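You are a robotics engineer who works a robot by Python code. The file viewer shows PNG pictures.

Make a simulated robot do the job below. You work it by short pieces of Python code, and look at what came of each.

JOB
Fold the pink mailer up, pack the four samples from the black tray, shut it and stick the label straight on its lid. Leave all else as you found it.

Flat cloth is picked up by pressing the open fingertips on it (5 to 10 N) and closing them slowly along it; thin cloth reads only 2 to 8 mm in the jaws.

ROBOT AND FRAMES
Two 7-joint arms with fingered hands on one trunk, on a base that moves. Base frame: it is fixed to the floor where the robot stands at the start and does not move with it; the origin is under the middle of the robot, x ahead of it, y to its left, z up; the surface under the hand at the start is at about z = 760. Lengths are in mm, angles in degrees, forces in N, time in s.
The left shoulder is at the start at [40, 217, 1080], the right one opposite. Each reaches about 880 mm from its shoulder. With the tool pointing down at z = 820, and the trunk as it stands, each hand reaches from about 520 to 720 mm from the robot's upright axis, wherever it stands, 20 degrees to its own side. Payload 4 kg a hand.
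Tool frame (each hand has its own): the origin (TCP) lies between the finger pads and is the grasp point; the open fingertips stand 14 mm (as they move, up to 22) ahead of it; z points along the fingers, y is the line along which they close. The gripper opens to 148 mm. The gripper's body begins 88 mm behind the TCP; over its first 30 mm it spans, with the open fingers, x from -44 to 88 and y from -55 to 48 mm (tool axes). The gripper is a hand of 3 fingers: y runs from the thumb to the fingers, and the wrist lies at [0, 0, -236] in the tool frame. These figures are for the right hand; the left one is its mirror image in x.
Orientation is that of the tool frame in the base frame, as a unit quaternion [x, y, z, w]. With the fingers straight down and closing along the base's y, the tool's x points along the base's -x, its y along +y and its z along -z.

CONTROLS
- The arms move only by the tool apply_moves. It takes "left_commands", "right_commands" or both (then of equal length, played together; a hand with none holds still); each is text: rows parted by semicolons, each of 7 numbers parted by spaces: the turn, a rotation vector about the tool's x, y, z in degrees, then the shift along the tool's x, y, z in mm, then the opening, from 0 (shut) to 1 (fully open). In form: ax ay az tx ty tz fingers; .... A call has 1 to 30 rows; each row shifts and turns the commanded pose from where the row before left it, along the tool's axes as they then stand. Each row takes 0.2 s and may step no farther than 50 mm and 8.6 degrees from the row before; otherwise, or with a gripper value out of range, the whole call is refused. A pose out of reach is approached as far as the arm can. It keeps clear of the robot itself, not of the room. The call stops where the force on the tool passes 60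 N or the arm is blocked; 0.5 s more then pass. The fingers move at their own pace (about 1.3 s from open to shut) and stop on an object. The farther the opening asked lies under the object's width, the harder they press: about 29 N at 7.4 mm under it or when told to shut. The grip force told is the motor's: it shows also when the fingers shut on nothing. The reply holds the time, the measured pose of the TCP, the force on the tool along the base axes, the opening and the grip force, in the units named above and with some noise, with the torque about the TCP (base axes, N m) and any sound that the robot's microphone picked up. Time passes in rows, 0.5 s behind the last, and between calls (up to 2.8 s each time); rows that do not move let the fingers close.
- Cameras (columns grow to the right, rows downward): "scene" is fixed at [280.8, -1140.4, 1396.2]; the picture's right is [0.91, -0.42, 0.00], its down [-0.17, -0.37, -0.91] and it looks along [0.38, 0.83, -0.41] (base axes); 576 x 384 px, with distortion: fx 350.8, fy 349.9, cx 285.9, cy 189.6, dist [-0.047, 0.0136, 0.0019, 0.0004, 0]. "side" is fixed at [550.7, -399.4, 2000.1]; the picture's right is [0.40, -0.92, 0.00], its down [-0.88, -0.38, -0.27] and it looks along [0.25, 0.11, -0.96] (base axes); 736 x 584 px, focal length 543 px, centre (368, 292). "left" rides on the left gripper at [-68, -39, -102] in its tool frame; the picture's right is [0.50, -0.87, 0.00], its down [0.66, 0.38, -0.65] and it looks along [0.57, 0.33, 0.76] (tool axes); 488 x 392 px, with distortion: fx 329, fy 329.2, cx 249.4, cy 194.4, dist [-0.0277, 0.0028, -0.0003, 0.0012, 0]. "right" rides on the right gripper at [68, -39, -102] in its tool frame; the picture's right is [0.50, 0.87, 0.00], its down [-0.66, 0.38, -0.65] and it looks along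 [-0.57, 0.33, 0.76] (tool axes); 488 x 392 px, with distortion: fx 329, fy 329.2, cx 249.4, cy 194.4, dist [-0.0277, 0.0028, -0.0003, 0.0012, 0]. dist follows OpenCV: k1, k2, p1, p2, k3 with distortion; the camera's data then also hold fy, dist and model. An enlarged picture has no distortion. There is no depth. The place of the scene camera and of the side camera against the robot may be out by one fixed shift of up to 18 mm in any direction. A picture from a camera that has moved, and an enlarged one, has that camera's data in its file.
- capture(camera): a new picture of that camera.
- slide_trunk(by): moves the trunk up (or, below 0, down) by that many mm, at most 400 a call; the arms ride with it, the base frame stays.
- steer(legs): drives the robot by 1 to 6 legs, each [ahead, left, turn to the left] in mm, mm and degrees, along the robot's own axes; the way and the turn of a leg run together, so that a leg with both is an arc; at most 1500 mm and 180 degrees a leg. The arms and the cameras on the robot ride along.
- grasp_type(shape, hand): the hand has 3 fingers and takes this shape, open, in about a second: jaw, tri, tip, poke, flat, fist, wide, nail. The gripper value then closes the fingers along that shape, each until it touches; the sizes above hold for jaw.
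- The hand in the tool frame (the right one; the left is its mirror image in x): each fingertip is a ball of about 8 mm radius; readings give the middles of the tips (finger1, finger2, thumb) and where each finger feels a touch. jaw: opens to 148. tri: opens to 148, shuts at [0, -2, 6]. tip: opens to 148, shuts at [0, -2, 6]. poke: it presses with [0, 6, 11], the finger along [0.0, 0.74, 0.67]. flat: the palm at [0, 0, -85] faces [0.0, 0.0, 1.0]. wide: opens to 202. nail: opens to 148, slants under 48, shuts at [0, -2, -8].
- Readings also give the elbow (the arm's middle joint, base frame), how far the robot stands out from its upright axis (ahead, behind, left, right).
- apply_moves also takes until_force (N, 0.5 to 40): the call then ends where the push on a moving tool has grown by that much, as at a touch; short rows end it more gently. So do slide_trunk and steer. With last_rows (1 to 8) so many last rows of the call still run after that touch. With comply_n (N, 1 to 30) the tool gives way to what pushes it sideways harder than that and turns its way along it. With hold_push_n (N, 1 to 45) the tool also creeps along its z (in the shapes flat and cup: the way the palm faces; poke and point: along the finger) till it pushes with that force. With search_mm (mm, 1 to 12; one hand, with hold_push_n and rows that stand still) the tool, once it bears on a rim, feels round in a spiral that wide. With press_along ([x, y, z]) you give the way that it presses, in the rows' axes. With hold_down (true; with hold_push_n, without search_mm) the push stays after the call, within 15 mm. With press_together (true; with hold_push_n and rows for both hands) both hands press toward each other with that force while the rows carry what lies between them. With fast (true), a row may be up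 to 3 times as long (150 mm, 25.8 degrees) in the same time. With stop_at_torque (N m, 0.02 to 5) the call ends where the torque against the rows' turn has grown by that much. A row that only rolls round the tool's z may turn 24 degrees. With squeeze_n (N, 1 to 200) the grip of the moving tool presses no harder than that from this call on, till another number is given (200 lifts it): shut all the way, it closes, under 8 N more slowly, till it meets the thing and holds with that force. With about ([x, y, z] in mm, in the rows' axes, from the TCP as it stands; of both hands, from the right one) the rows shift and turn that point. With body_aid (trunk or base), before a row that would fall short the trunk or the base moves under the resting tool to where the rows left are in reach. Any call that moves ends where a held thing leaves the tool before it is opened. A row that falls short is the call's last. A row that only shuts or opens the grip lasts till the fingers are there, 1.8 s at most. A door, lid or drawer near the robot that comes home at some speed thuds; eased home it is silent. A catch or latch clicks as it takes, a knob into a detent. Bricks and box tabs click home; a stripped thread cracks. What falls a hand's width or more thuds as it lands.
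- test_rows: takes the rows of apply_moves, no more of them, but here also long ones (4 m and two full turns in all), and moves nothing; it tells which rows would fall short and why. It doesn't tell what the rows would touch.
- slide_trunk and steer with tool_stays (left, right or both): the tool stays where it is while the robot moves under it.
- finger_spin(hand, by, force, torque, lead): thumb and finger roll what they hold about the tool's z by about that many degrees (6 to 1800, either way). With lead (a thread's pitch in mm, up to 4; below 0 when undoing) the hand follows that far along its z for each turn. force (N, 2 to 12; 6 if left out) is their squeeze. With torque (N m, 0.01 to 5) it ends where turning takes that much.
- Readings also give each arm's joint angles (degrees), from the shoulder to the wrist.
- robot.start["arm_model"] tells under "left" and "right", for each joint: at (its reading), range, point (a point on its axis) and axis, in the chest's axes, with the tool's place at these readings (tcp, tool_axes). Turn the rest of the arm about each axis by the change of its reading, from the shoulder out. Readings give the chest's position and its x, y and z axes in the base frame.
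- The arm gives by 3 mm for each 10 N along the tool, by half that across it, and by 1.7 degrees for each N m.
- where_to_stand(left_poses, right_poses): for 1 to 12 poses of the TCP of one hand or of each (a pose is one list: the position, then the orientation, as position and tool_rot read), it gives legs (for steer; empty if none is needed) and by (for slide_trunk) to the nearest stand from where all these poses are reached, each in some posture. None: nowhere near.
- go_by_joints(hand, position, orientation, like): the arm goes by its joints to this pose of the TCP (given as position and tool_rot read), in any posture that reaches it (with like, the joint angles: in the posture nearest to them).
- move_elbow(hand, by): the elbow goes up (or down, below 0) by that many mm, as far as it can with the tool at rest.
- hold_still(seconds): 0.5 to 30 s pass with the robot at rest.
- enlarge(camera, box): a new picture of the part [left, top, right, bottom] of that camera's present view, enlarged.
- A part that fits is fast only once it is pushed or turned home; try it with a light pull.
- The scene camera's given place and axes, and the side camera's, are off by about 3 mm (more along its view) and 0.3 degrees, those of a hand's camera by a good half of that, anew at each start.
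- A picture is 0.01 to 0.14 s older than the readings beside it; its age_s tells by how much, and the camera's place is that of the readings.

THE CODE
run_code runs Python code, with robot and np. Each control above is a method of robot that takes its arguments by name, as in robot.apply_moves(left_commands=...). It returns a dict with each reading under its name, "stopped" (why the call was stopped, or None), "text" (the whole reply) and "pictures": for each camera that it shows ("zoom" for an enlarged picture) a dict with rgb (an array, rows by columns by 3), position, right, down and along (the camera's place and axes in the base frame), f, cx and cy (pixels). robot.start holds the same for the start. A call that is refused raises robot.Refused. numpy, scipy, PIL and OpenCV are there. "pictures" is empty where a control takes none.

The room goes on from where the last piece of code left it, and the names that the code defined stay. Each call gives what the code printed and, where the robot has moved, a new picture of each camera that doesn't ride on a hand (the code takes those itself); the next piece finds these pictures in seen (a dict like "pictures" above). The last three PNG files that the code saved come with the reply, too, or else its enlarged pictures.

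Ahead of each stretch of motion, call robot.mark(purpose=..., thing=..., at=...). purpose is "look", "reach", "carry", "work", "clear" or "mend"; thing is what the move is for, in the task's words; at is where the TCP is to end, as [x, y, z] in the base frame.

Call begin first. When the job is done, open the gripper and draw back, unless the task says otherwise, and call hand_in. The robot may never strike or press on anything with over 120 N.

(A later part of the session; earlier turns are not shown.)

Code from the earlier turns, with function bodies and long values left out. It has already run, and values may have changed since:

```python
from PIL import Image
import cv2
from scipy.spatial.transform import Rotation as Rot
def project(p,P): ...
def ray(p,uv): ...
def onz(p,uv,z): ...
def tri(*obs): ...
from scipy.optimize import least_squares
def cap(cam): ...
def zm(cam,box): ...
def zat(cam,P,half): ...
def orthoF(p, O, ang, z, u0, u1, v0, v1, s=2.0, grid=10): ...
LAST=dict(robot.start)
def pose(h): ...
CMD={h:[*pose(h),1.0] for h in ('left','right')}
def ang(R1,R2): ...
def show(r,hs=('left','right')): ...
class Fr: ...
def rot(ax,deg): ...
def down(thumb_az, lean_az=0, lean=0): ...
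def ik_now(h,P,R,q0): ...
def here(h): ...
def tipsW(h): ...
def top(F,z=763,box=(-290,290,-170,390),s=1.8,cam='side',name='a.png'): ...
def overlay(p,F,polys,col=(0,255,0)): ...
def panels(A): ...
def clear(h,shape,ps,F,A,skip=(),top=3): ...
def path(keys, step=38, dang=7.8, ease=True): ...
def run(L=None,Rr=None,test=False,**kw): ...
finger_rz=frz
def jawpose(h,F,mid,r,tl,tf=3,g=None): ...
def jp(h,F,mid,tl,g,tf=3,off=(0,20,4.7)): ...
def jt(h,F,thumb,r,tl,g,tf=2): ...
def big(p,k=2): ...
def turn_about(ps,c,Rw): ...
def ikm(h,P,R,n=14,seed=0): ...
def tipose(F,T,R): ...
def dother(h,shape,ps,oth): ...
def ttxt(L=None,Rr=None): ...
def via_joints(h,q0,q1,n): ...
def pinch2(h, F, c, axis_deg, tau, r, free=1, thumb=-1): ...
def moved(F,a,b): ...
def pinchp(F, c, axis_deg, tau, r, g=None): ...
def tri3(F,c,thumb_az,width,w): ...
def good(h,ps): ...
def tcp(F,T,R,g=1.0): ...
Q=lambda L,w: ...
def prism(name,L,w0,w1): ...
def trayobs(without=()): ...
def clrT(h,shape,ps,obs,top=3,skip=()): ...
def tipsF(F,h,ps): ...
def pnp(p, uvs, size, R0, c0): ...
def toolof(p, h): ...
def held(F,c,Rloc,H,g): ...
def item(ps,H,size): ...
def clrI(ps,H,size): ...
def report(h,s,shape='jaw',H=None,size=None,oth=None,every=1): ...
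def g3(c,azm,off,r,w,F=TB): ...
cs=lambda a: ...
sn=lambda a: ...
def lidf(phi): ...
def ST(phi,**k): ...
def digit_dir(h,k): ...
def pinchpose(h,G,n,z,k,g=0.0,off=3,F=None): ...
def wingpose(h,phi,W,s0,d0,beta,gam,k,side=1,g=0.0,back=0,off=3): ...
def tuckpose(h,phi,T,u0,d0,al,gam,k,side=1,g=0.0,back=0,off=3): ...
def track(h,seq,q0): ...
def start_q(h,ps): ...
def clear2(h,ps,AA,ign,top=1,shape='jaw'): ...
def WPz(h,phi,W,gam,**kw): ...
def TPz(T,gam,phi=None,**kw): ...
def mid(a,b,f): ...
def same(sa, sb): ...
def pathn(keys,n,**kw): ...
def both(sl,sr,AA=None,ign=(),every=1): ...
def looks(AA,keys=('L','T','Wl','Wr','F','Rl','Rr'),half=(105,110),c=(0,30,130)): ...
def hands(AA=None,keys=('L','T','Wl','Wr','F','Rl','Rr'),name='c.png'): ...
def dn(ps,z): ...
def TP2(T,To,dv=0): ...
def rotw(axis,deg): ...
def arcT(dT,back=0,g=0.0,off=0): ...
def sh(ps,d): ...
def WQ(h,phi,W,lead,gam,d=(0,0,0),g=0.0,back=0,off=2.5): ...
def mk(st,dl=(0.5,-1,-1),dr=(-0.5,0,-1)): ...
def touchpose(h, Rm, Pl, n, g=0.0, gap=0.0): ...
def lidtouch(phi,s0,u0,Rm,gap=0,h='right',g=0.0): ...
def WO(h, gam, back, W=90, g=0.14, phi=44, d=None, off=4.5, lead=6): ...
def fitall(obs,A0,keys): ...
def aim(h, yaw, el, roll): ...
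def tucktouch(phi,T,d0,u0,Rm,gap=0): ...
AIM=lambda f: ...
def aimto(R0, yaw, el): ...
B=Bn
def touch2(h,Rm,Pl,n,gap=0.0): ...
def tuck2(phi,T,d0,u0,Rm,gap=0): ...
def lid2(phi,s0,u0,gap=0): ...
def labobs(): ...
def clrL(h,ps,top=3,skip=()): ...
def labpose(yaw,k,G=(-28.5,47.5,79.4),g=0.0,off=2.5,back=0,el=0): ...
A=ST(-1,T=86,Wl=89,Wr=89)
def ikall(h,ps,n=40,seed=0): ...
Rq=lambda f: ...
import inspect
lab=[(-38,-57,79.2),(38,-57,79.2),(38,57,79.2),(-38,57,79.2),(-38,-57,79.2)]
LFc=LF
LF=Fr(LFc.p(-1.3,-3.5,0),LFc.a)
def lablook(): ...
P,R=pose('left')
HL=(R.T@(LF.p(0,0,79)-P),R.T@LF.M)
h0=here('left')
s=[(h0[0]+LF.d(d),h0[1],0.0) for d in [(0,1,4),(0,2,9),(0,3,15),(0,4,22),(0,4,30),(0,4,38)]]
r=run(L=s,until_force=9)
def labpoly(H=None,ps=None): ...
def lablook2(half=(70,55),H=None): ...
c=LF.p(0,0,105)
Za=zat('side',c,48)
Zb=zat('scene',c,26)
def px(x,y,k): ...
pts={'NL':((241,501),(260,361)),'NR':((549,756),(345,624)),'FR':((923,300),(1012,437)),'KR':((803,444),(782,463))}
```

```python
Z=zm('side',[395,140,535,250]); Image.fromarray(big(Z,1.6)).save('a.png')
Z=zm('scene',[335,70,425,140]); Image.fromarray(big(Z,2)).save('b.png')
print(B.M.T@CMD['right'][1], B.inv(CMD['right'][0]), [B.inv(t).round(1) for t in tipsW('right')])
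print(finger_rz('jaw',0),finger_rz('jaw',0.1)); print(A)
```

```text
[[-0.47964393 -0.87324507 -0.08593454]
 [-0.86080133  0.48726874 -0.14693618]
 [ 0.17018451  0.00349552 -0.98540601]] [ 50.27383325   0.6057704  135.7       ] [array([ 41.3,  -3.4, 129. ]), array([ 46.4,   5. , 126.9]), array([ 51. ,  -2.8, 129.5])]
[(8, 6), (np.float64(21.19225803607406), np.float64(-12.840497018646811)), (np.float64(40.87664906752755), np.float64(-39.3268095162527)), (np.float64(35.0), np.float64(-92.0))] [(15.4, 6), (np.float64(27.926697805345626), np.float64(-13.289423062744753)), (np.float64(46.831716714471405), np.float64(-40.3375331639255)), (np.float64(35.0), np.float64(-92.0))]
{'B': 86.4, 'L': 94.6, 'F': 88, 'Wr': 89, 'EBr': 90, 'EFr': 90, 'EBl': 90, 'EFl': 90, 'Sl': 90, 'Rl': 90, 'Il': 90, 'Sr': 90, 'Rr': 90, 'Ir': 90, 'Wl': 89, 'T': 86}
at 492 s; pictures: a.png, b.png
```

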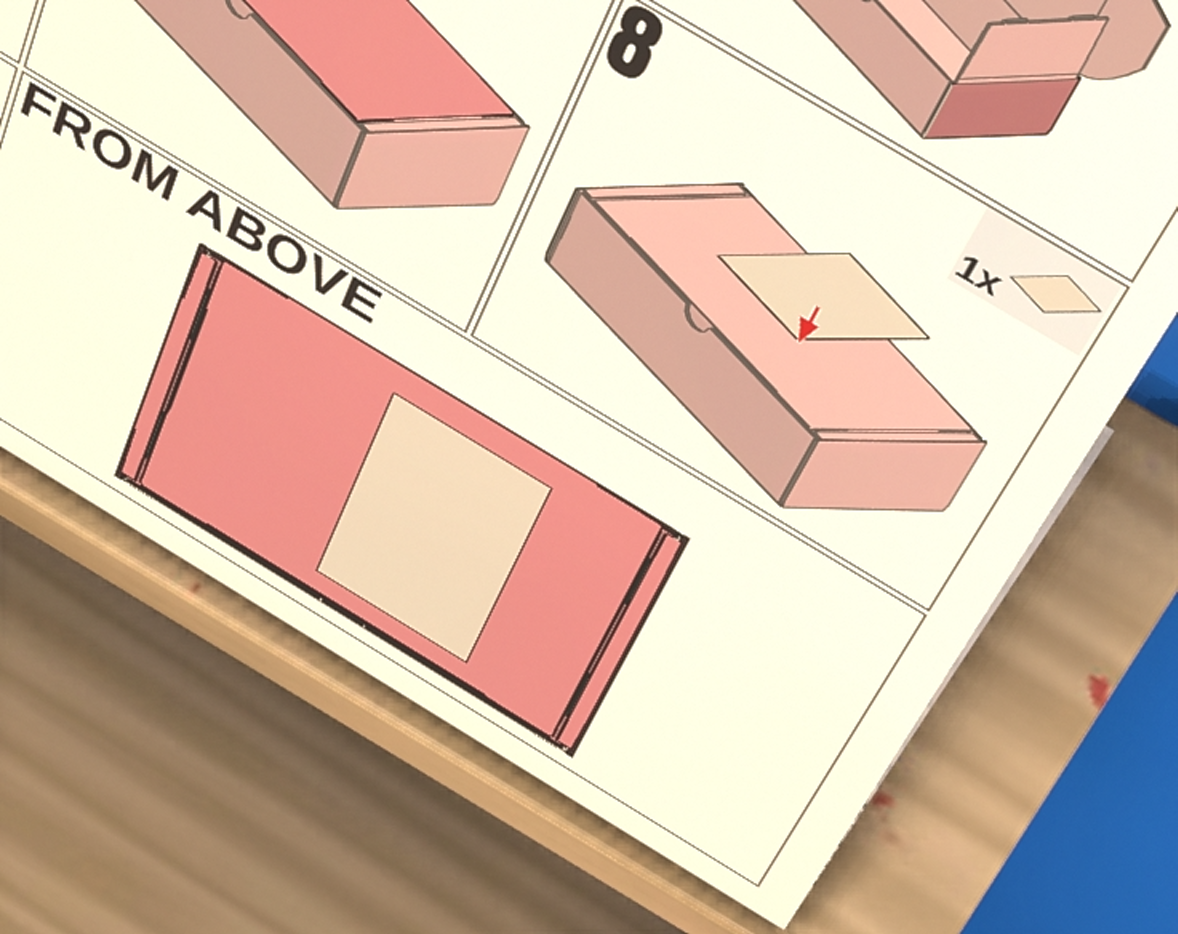

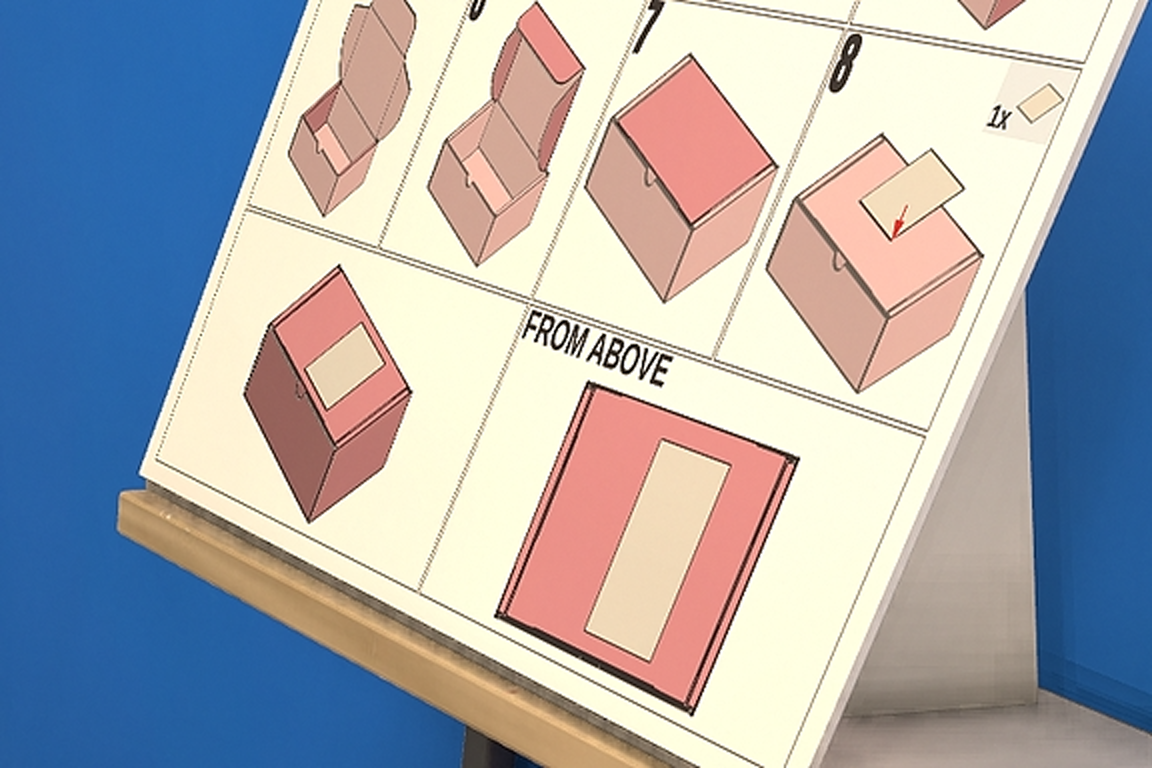

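```python
Xt=np.array([75,-0.2,-13.8]); Xt/=np.linalg.norm(Xt); Yt=np.array([0.003,1,0.04]); Yt-=Xt*(Xt@Yt); Yt/=np.linalg.norm(Yt); Rt=np.array([Xt,Yt,np.cross(Xt,Yt)]).T
ct=np.array([35,60.7,108.6])-38*Xt-57*Yt
P,R=pose('left'); HL=(R.T@(LF.p(ct)-P),R.T@LF.M@Rt); print(HL[0].round(1),HL[1].round(3))
def laypose(phi,th1=0,lift=0,g=0.0,H=None,e=(59,1.5,69.6),yaw=0):
    # the label's right edge (its middle at e) on the lid, rolled by phi; lift along the label's normal
    Rl=rot('w',yaw)@rot('u',1.5)@rot('v',phi)@rot('u',th1); c=np.array(e,float)-38*Rl[:,0]+lift*Rl[:,2]
    return held(B,c,Rl,H or HL,g)
q0=np.array(LAST['left_joint angles'],float)
for phi in (24,28,32,36):
    ps=laypose(phi); q,e=ik_now('left',ps[0],ps[1],np.array([90,40,-110,80,20,70,40.]))
    print(phi,B.inv(ps[0]).round(1),(B.M.T@ps[1][:,2]).round(2),q.round(),round(e,1),clear('left','jaw',ps,B,A,top=2),clear('left','jaw',(ps[0],ps[1],0.08),B,A,top=1))
h0=here('left'); up=(h0[0]+LF.d((2,-8,50)),h0[1],0.)
hov=laypose(31,0,0); hov=sh(hov,(12,0,75))
m=mid(up,hov,0.5) if len(inspect.signature(mid).parameters)>2 else mid(up,hov); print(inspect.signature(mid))
s=path([h0,up,(m[0]+np.array([0,0,25.]),m[1],0.),hov],step=34,dang=6)
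Qs,e,mg=track('left',s,q0); print(len(s),e,mg); print(Qs.round().astype(int)); print(ttxt(L=s))
```

```text
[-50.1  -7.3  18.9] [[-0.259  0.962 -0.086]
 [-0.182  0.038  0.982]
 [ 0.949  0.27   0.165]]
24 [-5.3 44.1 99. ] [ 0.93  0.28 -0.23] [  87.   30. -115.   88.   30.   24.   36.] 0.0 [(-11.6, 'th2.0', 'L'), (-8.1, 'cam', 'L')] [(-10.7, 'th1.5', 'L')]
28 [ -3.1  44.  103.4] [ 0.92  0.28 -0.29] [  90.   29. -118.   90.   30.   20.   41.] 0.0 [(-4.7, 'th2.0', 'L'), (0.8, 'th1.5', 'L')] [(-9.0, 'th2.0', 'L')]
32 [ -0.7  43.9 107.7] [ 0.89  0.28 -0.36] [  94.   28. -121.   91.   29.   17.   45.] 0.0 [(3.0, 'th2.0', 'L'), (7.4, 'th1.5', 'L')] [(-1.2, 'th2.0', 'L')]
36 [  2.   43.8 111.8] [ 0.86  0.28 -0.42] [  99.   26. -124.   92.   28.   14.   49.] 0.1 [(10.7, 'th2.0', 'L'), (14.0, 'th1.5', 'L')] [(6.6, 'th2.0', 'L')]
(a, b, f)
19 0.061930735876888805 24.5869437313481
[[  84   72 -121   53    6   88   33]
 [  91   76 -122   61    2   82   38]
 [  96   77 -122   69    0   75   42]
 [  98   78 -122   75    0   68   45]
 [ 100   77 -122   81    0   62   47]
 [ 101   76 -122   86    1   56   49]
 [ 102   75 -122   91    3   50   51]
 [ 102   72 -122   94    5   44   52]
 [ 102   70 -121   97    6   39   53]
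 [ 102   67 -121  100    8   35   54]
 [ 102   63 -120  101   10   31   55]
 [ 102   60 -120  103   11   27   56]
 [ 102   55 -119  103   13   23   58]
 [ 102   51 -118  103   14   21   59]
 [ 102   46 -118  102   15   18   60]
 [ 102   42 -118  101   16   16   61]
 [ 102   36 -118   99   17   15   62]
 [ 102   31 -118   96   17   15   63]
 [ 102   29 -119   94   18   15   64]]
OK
at 492 s; pictures: scene, side
```

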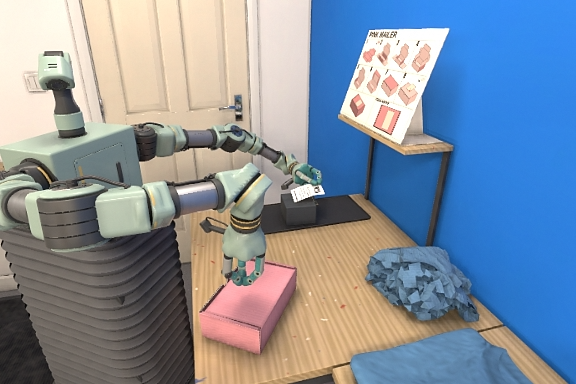

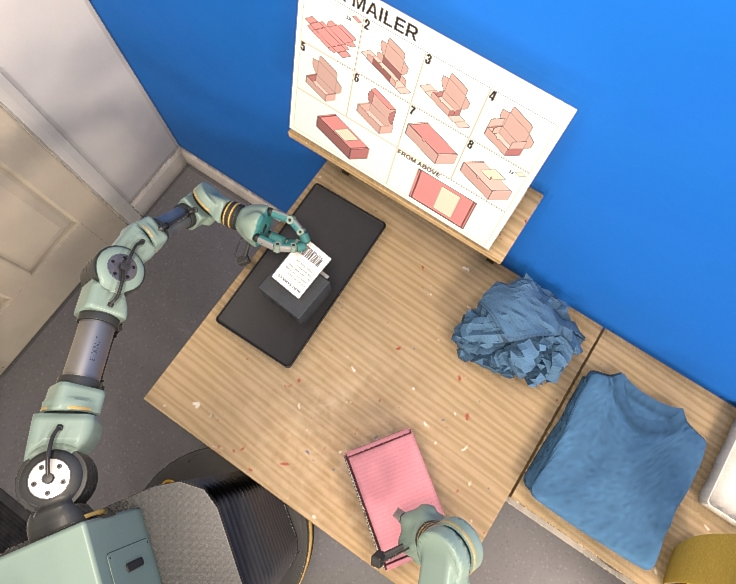

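```python
hov=sh(laypose(34),(16,0,70))
m=mid(up,hov,0.5)
sl=path([h0,up,(m[0]+np.array([0,0,25.]),m[1],0.),hov],step=30,dang=6)
Rp=B.R(down(-8,0,20)); wait=(B.p(112,-18,108),Rp,0.0)
print(ang(Rp,CMD['right'][1]))
sr=pathn([here('right'),wait],8); print(len(sl),len(sr))
sr=[here('right')]*4+sr
both(sl,sr,every=2); print(ttxt(L=sl,Rr=sr))
pin=(B.p(62,-18,84),B.R(down(-8,0,15)),0.); both([laypose(35)],[pin])
```

```text
28.344517183217018
22 8
0 [-561.   -5.  149.] [  83   72 -121   52    7   89   32] 0 [(84.6, 'wrist', 'table')] | [ 50.   1. 136.] [ 102   22 -102   79  145 -104   28] 0 [(49.9, 'f20.0', 'L')] 551.8
2 [-523.  -12.  183.] [  94   77 -122   66    0   78   40] 0 [(126.6, 'cam', 'table')] | [ 50.   1. 136.] [ 102   22 -102   79  145 -104   28] 0 [(49.9, 'f20.0', 'L')] 513.5
4 [-465.   -7.  191.] [  99   78 -122   78   -1   65   46] 0 [(137.8, 'cam', 'table')] | [ 59.  -2. 132.] [ 101   25 -100   82  142 -102   25] 0 [(46.5, 'f20.0', 'L')] 466.4
6 [-407.    1.  195.] [ 102   76 -122   87    0   54   50] 0 [(144.9, 'cam', 'table')] | [ 75.  -7. 125.] [ 99  31 -96  89 137 -98  19] 0 [(39.2, 'th0.0', 'L')] 431.2
8 [-349.    9.  198.] [ 103   73 -122   94    3   44   53] 0 [(150.3, 'cam', 'table')] | [ 91. -12. 117.] [ 95  37 -92  94 132 -94  11] 0 [(31.2, 'th0.0', 'Ir')] 397.6
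10 [-290.   16.  199.] [ 103   68 -121   99    6   35   56] 0 [(154.7, 'cam', 'table')] | [108. -17. 110.] [ 91  42 -89  98 129 -91   3] 0 [(21.6, 'th0.0', 'Rr')] 365.3
12 [-232.   21.  199.] [ 104   62 -121  102    8   28   58] 0 [(154.5, 'th0.0', 'Rl')] | [112. -18. 108.] [ 90  44 -88  99 128 -90   0] 0 [(19.7, 'th0.0', 'Rr')] 315.3
14 [-173.   27.  198.] [ 104   55 -120  104   10   22   61] 0 [(119.6, 'th0.5', 'Rl')] | [112. -18. 108.] [ 90  44 -88  99 128 -90   0] 0 [(19.7, 'th0.0', 'Rr')] 259.8
16 [-115.   32.  194.] [ 104   47 -120  103   13   17   63] 0 [(95.7, 'th1.5', 'Rl')] | [112. -18. 108.] [ 90  44 -88  99 128 -90   0] 0 [(19.7, 'th0.0', 'Rr')] 201.9
18 [-56.  37. 189.] [ 104   38 -120  101   14   14   66] 0 [(82.8, 'th2.0', 'Il')] | [112. -18. 108.] [ 90  44 -88  99 128 -90   0] 0 [(19.7, 'th0.0', 'Rr')] 144.2
20 [  2.  43. 182.] [ 104   29 -121   96   15   13   68] 0 [(78.5, 'th2.0', 'L')] | [112. -18. 108.] [ 90  44 -88  99 128 -90   0] 0 [(19.7, 'th0.0', 'Rr')] 87.3
21 [ 17.  44. 180.] [ 104   27 -121   95   16   13   68] 0 [(76.8, 'th2.0', 'L')] | [112. -18. 108.] [ 90  44 -88  99 128 -90   0] 0 [(19.7, 'th0.0', 'Rr')] 73.4
OK
0 [  1.  44. 111.] [  98   27 -123   92   28   15   49] 0 [(8.8, 'th2.0', 'L')] | [ 62. -18.  84.] [ 91  35 -92  97 123 -89   8] 0 [(-2.0, 'th0.0', 'L')] 33.5
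at 492 s; pictures: scene, side
```

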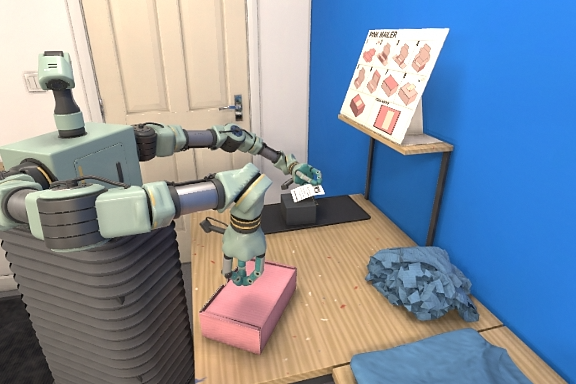

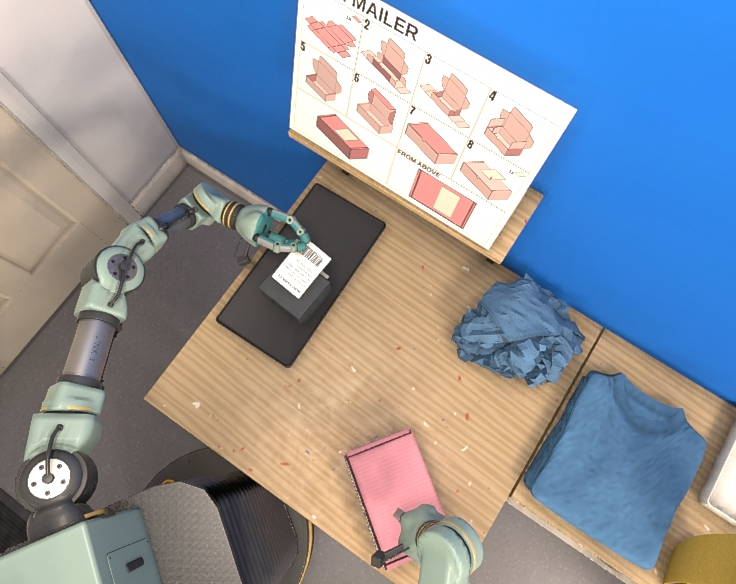

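```python
Zbox0=top(B,z=761+69,box=(-140,140,-100,100),s=3.6,name='a.png')
robot.mark(purpose='carry',thing='label',at=[float(x) for x in sl[-1][0]])
r=run(L=sl,Rr=sr); show(r)
print(B.inv(pose('left')[0]).round(1),B.inv(CMD['left'][0]).round(1), r.get('left_fingertips'))
W=labpoly(); c=np.mean(W[:4],0)+np.array([0,0,-25])
Za=zat('side',c,85); Zb=zat('scene',c,75)
Image.fromarray(cv2.resize(overlay(Za,B,[[B.inv(x) for x in W]]),None,fx=1.5,fy=1.5,interpolation=cv2.INTER_CUBIC)).save('b.png')
Image.fromarray(cv2.resize(overlay(Zb,B,[[B.inv(x) for x in W]]),None,fx=2,fy=2,interpolation=cv2.INTER_CUBIC)).save('c.png')
```

```text
stopped: None t 497.7
left P [509.7, -545.0, 939.5] F [-0.4, 0.2, 0.0] T [-0.01, 0.03, -0.01] w 0.4 g 10.1 q [104.0, 28.0, -121.0, 95.0, 15.0, 13.0, 68.0]
right P [400.3, -568.8, 866.8] F [0.7, 0.2, 0.1] T [-0.02, 0.04, 0.01] w 0.0 g 29.6 q [90.0, 43.0, -88.0, 99.0, 128.0, -90.0, 1.0]
   left_touch : [None, None, [0.0, -1.9, 5.6]]
   left joints allow a turn about the tool's z of : [310.0, -150.0]
   right joints allow a turn about the tool's z of : [210.0, -210.0]
[ 16.   42.9 178.5] [ 16.6  43.8 179.8] [[-5.6, 3.6, 5.0], [4.7, 3.4, 4.7], [-0.2, -7.8, 5.2]]
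at 498 s; pictures: scene, side, a.png, b.png, c.png
```

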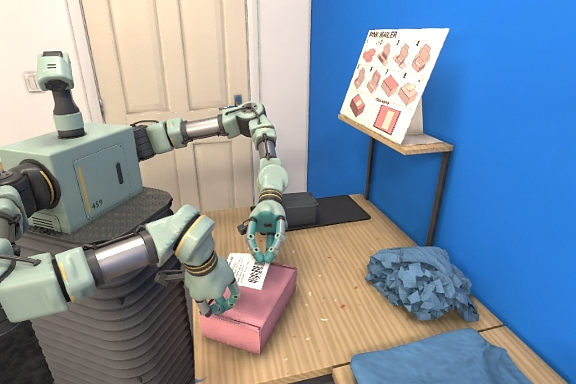

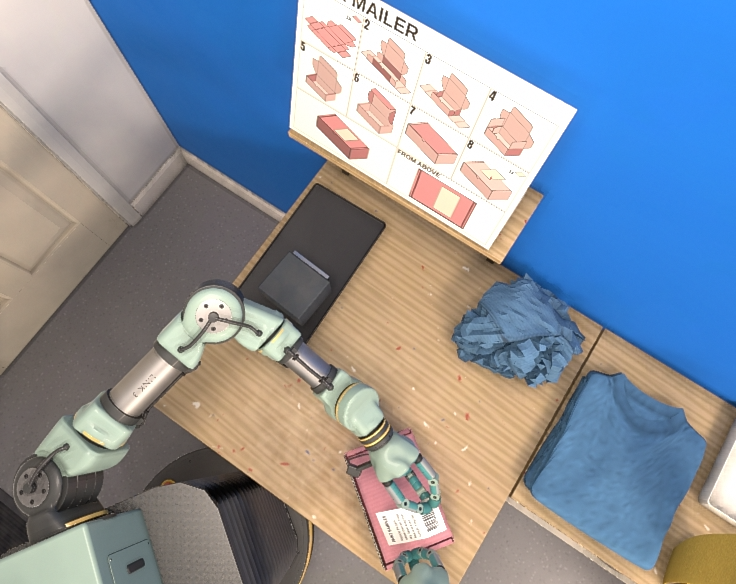

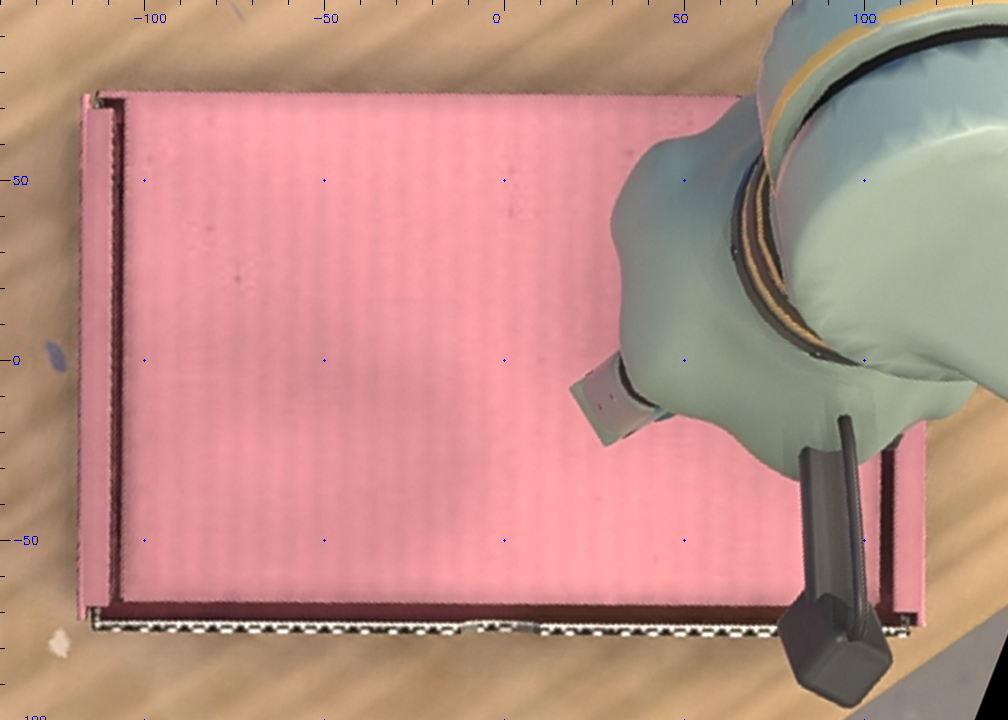

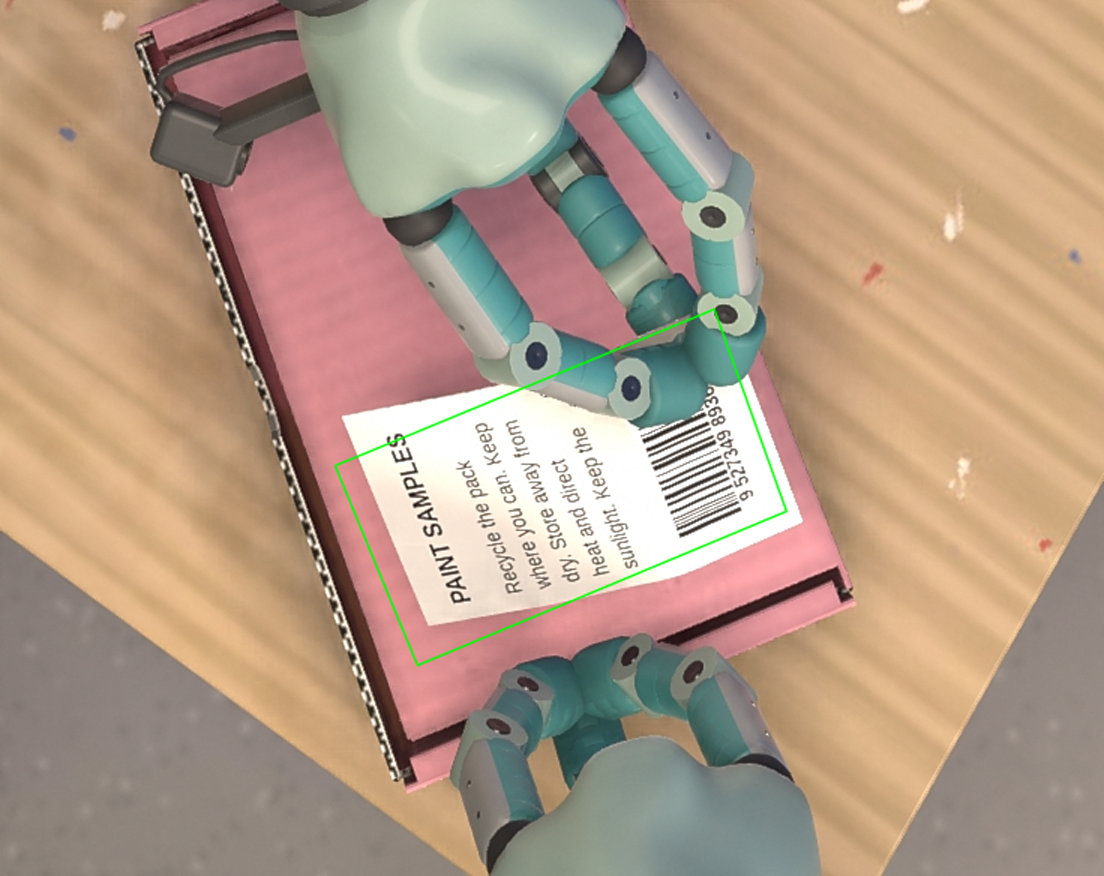

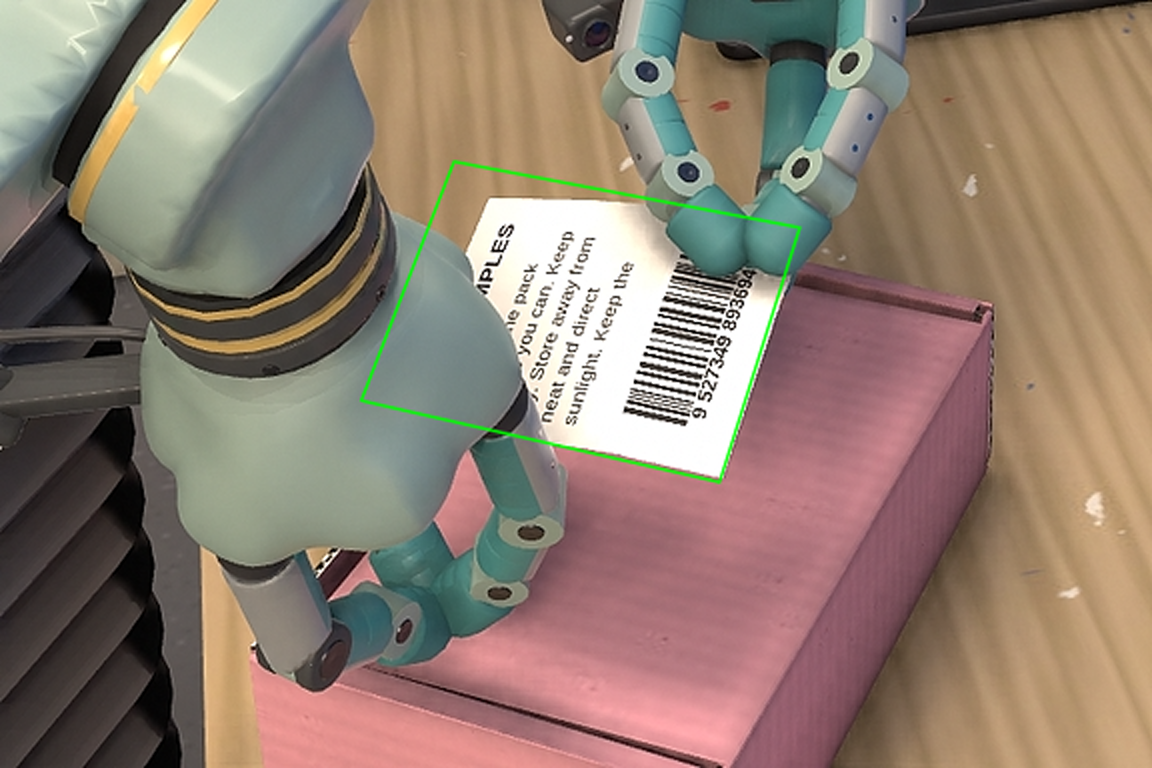

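```python
Za=zat('side',B.p(50,0,130),61); Zb=zat('scene',B.p(45,0,150),40)
Image.fromarray(big(Za,1.6)).save('a.png'); Image.fromarray(big(Zb,2)).save('b.png')
ps_=hands()
# edges of the lid in the earlier top view
def edges(Z,F,z=69):
    s=5.; im=orthoF(Z,F.O,F.a,761+z,-140,140,-100,100,s,grid=0).astype(float); g=im[...,0]-im[...,1]; R_=im[...,0]
    def sub(prof,lo,sgn):
        d=np.gradient(cv2.GaussianBlur(prof[:,None],(1,0),0,sigmaY=1.5)[:,0])*sgn; i=int(d.argmax()); w=np.clip(d[max(i-4,0):i+5],0,None); return lo+(w*np.arange(max(i-4,0),max(i-4,0)+len(w))).sum()/w.sum()
    out={}
    for nm,(v0,v1),img,sgn,us in (('front',(-62,-71),R_,-1,range(-100,70,10)),('back',(79,69),g,1,range(-100,60,10))):
        pts=[]
        for u in us:
            c=int((u+140)*s); r0,r1=int((100-v0)*s),int((100-v1)*s); pts.append((u,100-sub(img[r0:r1,c-10:c+10].mean(1),r0,sgn)/s))
        pts=np.array(pts); k=np.polyfit(pts[:,0],pts[:,1],1); out[nm]=(round(np.degrees(k[0]),2),round(k[1],1),np.abs(np.polyval(k,pts[:,0])-pts[:,1]).max().round(2))
    for nm,(u0,u1),sgn,vs in (('left',(-108,-100),1,range(-60,70,10)),('right',(99,107),-1,range(-60,-25,5))):
        pts=[]
        for v in vs:
            r=int((100-v)*s); c0,c1=int((u0+140)*s),int((u1+140)*s); pts.append((v,sub(R_[r-10:r+10,c0:c1].mean(0),c0,sgn)/s-140))
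        pts=np.array(pts); k=np.polyfit(pts[:,0],pts[:,1],1); out[nm]=(round(-np.degrees(k[0]),2),round(k[1],1),pts[:,1].mean().round(1),np.abs(np.polyval(k,pts[:,0])-pts[:,1]).max().round(2))
    return out
print(edges(Zbox0,B))
```

```text
{'front': (np.float64(-0.43), np.float64(-67.6), np.float64(0.13)), 'back': (np.float64(-0.44), np.float64(74.0), np.float64(0.09)), 'left': (np.float64(-0.47), np.float64(-105.9), np.float64(-105.9), np.float64(0.12)), 'right': (np.float64(-0.72), np.float64(105.0), np.float64(104.4), np.float64(0.03))}
at 498 s; pictures: a.png, b.png, c.png
```

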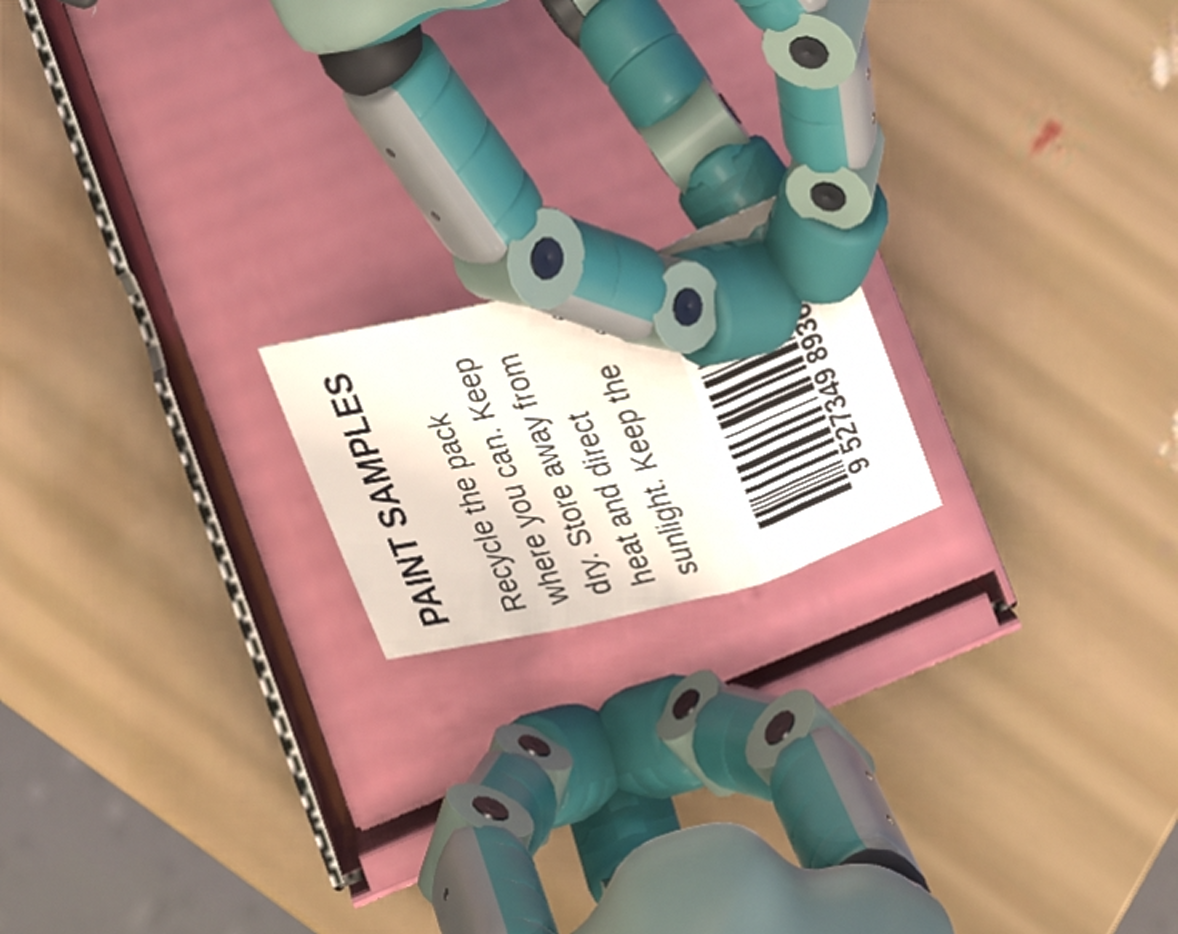

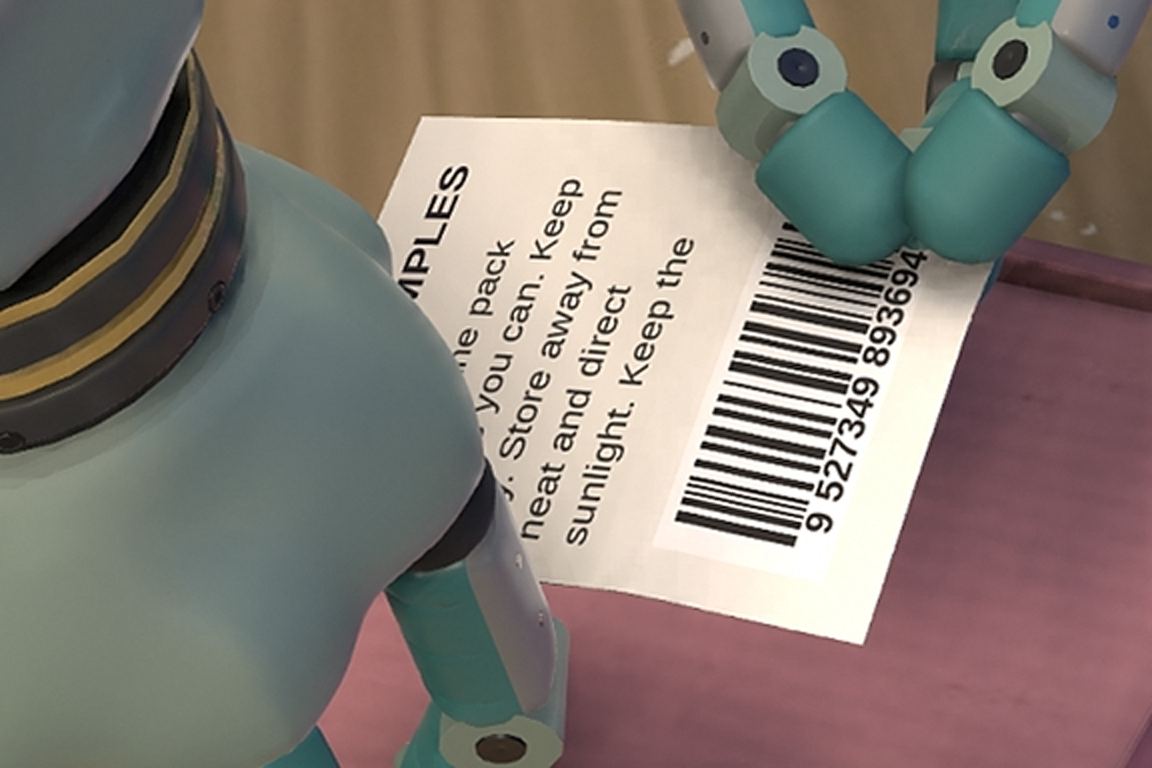

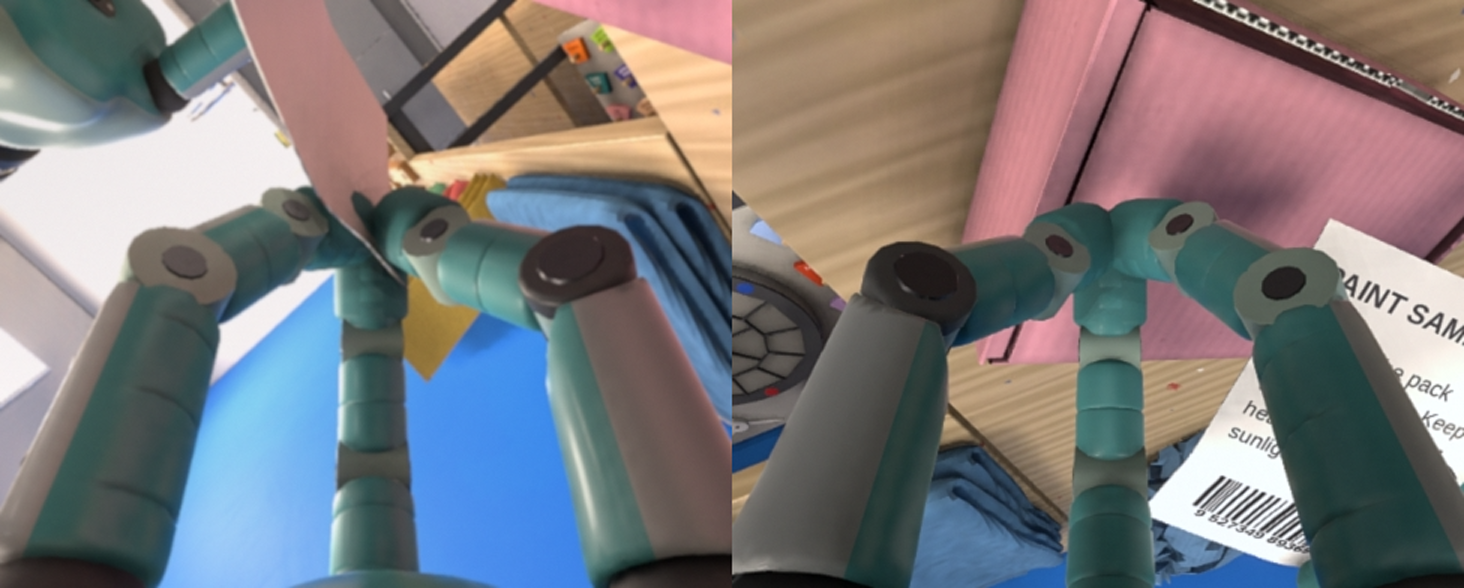

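```python
B0=B; B=Fr(B0.p(-0.45,-0.4,0),B0.a-0.44); print(edges(Zbox0,B))
def labpts(c,Rl,a1,a2=0,k=19):
    # flat-centre c, tab axes Rl (B frame); bends a1 at y=k and a2 at y=-19
    d1=Rl@np.array([0,-cs(a1),-sn(a1)]); d2=Rl@np.array([0,-cs(a1+a2),-sn(a1+a2)]); K=c+k*Rl[:,1]; M=K+(k+19)*d1; N=M+38*d2; F_=c+57*Rl[:,1]; x=38*Rl[:,0]
    return {'FR':F_+x,'KR':K+x,'MR':M+x,'NR':N+x,'NL':N-x,'ML':M-x,'KL':K-x,'FL':F_-x}
def fitlab(obs,c0,R0,a0=20):
    def f(x):
        Pt=labpts(x[:3],Rot.from_rotvec(x[3:6]).as_matrix()@R0,x[6],x[7]); o=[]
        for p,k,uv,w in obs:
            O,d=ray(p,uv); X=B.p(Pt[k])-O; o+=list(w*(X-d*(X@d)))
        return np.r_[o,x[7]*0.1]
    s=least_squares(f,np.r_[c0,0,0,0,a0,0]); x=s.x; Rl=Rot.from_rotvec(x[3:6]).as_matrix()@R0
    print('res',np.linalg.norm(s.fun[:-1].reshape(-1,3),axis=1).round(1),'bend',x[6:].round(1),'c',x[:3].round(1),'yaw,th1,phi',Rot.from_matrix(Rl).as_euler('ZXY',degrees=True).round(1))
    return x[:3],Rl,x[6],x[7]
obs=[(Za,'NL',px(258,348,1.6),1),(Za,'NR',px(387,659,1.6),1),(Za,'FR',px(943,504,1.6),1),(Za,'KR',px(752,588,1.6),0.4),(Zb,'NL',px(421,117,2),1),(Zb,'FR',px(863,645,2),1),(Zb,'KR',px(622,592,2),0.4),
     (ps_[1],'NR',px(1329-732,220,1.5),0.3),(ps_[1],'FR',px(1149-732,512,1.5),0.3)]
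P,R=pose('left'); c0=B.inv(P+R@HL[0]); R0=B.M.T@R@HL[1]; print(c0.round(1),Rot.from_matrix(R0).as_euler('ZXY',degrees=True).round(1))
cL,RL,a1,a2=fitlab(obs,c0,R0)
for k,v in labpts(cL,RL,a1,a2).items(): print(k,v.round(1))
for k,a,b in (('NL',0,4),('FR',2,5),('KR',3,6),('NR',1,7),('FR',2,8)):
    X,e=tri((obs[a][0],obs[a][2]),(obs[b][0],obs[b][2])); print(k,B.inv(X).round(1),e)
# lid corners from two cameras
print(B.inv(onz(Za,px(357,829,1.6),761+67)),B.inv(onz(Za,px(996,570,1.6),761+71)))
```

```text
{'front': (np.float64(0.03), np.float64(-67.2), np.float64(0.11)), 'back': (np.float64(0.0), np.float64(74.4), np.float64(0.02)), 'left': (np.float64(-0.03), np.float64(-105.5), np.float64(-105.5), np.float64(0.14)), 'right': (np.float64(-0.17), np.float64(105.3), np.float64(105.2), np.float64(0.03))}
[ 43.1   0.8 159.2] [ 0.3  1.8 34.4]
res [0.1 0.1 0.4 0.7 0.2 0.2 0.2 0.2 0.9] bend [18.2 -0. ] c [ 46.3   3.4 162.9] yaw,th1,phi [ 1.6  0.7 30.2]
FR [ 77.5  61.5 144.5]
KR [ 78.6  23.6 144.1]
MR [ 73.6 -12.6 133.3]
NR [ 68.6 -48.7 122.6]
NL [  3.  -51.  160.9]
ML [  8.  -14.9 171.6]
KL [ 12.9  21.2 182.3]
FL [ 11.9  59.2 182.8]
NL [  3.  -51.  160.8] [0.2, 0.2]
FR [ 77.7  61.8 144.5] [0.2, 0.2]
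KR [ 78.3  22.3 143.1] [0.5, 0.5]
NR [ 68.5 -48.5 123.2] [0.1, 0.1]
FR [ 76.1  60.9 145.9] [1.5, 1.5]
[105.01125184 -67.01225883  67.        ] [105.81949878  73.02599985  71.        ]
at 498 s; pictures: none, as the robot has not moved
```

```python
ims=[];ZZ={}
for nm,Pq in (('BR',(105.3,74,70.5)),('FR',(105.3,-67,67)),('BL',(-105.5,74,70.5))):
    row=[]
    for cam,hf in (('side',30),('scene',24)):
        Z=zat(cam,B.p(Pq),hf); ZZ[nm,cam]=Z; uv=project(Z,B.p(Pq))[0]; x0,y0=int(uv[0])-60,int(uv[1])-60; y0=min(y0,Z['rgb'].shape[0]-120)
        im=cv2.resize(Z['rgb'][y0:y0+120,x0:x0+120],None,fx=3.5,fy=3.5,interpolation=cv2.INTER_CUBIC); c_=((uv-[x0,y0])+0.5)*3.5-0.5
        cv2.drawMarker(im,tuple(int(round(x)) for x in c_),(0,255,0),cv2.MARKER_CROSS,14,1); row.append(im); ZZ[nm,cam,'o']=(x0,y0)
        print(nm,cam,c_.round(), 'px per mm of w',((project(Z,B.p(np.array(Pq)+[0,0,1]))[0]-uv)*3.5).round(1))
    ims.append(np.vstack(row))
Image.fromarray(np.hstack(ims)).save('a.png')
```

```text
BR side [214. 211.] px per mm of w [3.3 3.4]
BR scene [214. 214.] px per mm of w [ -0.6 -14.9]
FR side [214. 214.] px per mm of w [0.7 4.5]
FR scene [212. 215.] px per mm of w [ -1.8 -14.3]
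BL side [215. 212.] px per mm of w [ 1.7 -0.5]
BL scene [214. 211.] px per mm of w [  0.2 -13.2]
at 498 s; pictures: a.png
```

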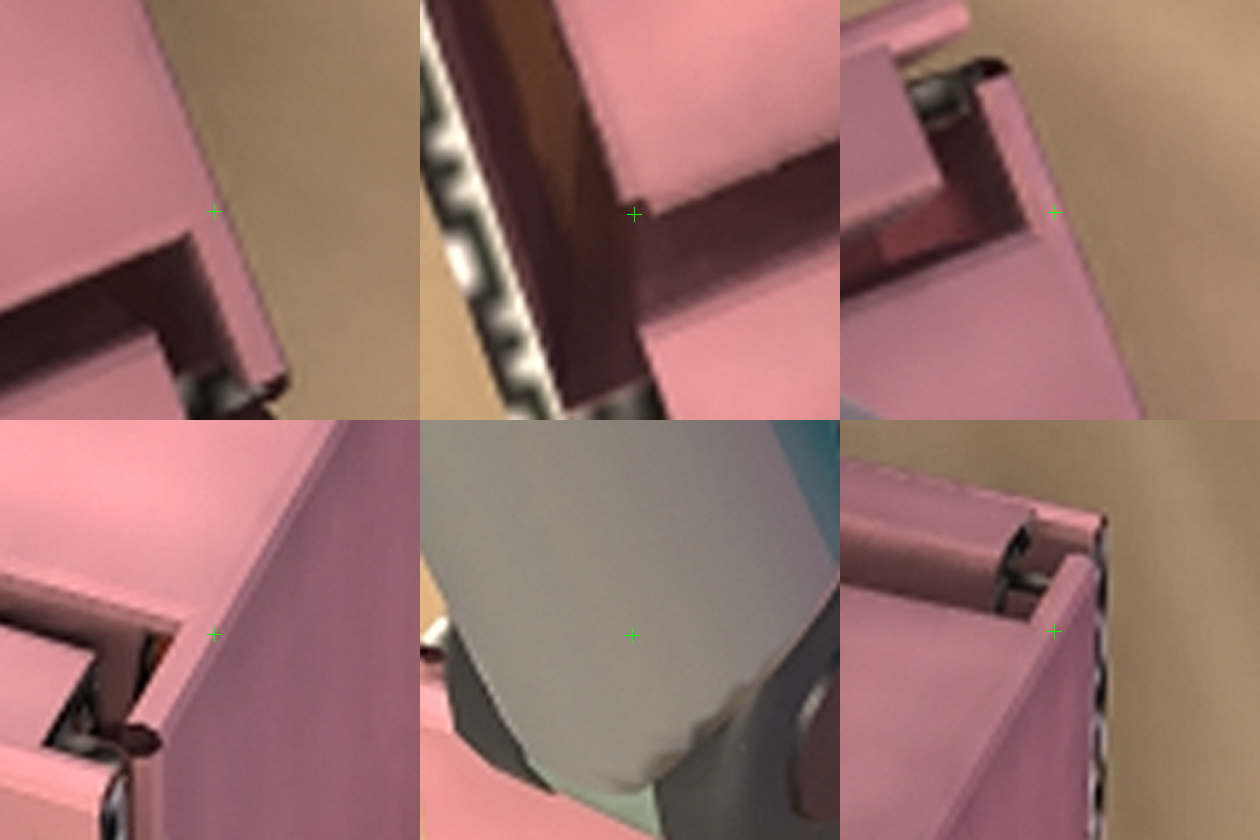

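```python
def zz(nm,cam,x,y): o=ZZ[nm,cam,'o']; a=px(x,y,3.5); return (ZZ[nm,cam],(a[0]+o[0],a[1]+o[1]))
for nm,a,b in (('BR',(189,232),(185,205)),('BL',(190,232),(191,204))):
    X,e=tri(zz(nm,'side',*a),zz(nm,'scene',*b)); print(nm,B.inv(X).round(1),e)
X,e=tri(zz('FR','side',222,205),(ps_[1],px(1149-732,9,1.5))); print('FR',B.inv(X).round(1),e)
# label relative to the commanded pose (camera measure)
Pc,Rc=CMD['left'][:2]; HC=(Rc.T@(B.p(cL)-Pc),Rc.T@B.M@RL)
def land(phi,up=0,a=18.2,e=(59,1.5),wmid=69.3,slope=1.3,H=None,g=0.):
    # chord NR-FR along +v on the lid
    Pt=labpts(np.zeros(3),np.eye(3),a); ch=Pt['FR']-Pt['NR']; t=np.degrees(np.arctan2(ch[2],ch[1]))
    Rl=rot('u',slope)@rot('v',phi)@rot('u',-t); c=np.array([e[0],e[1],wmid+up])-Rl@(Pt['FR']+Pt['NR'])/2
    return held(B,c,Rl,H or HC,g),labpts(c,Rl,a)
for phi in (24,27,30,33):
    ps,Pt=land(phi); q,e=ik_now('left',ps[0],ps[1],np.array(LAST['left_joint angles'],float))
    print(phi,B.inv(ps[0]).round(1),(B.M.T@ps[1][:,2]).round(2),q.round(),round(e,1),clear('left','jaw',ps,B,A,top=2),{k:Pt[k].round(1).tolist() for k in ('NR','KR','FR')})
print({k:np.round(v,1).tolist() for k,v in panels(A).items() if k=='L'})
```

```text
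BR [105.7  72.6  70.8] [0.0, 0.0]
BL [-105.    72.5   70.9] [0.1, 0.1]
FR [105.1 -66.8  66.4] [0.2, 0.2]
24 [ -4.4  42.4 101.7] [ 0.9   0.28 -0.34] [  90.   31. -116.   91.   16.   17.   65.] 0.2 [(-3.8, 'th2.0', 'L'), (0.9, 'th1.5', 'L')] {'NR': [59.0, -54.8, 68.0], 'KR': [62.3, 20.5, 77.0], 'FR': [59.0, 57.8, 70.6]}
27 [ -2.7  42.3 105. ] [ 0.88  0.28 -0.38] [  94.   29. -119.   92.   17.   15.   68.] 0.1 [(2.0, 'th2.0', 'L'), (5.9, 'th1.5', 'L')] {'NR': [59.0, -54.8, 68.0], 'KR': [62.6, 20.5, 76.9], 'FR': [59.0, 57.8, 70.6]}
30 [ -0.8  42.2 108.1] [ 0.86  0.28 -0.43] [  97.   28. -122.   93.   18.   13.   70.] 0.1 [(7.7, 'th2.0', 'L'), (10.8, 'th1.5', 'L')] {'NR': [59.0, -54.8, 68.0], 'KR': [63.0, 20.6, 76.7], 'FR': [59.0, 57.8, 70.6]}
33 [  1.3  42.2 111.2] [ 0.83  0.29 -0.47] [ 101.   26. -126.   93.   19.   12.   72.] 0.1 [(13.4, 'th2.0', 'L'), (15.7, 'th1.5', 'L')] {'NR': [59.0, -54.8, 68.0], 'KR': [63.4, 20.6, 76.4], 'FR': [59.0, 57.8, 70.6]}
{'L': [[-105.0, 76.3, 69.4], [105.0, 76.3, 69.4], [105.0, -63.6, 66.9], [-105.0, -63.6, 66.9]]}
at 498 s; pictures: none, as the robot has not moved
```

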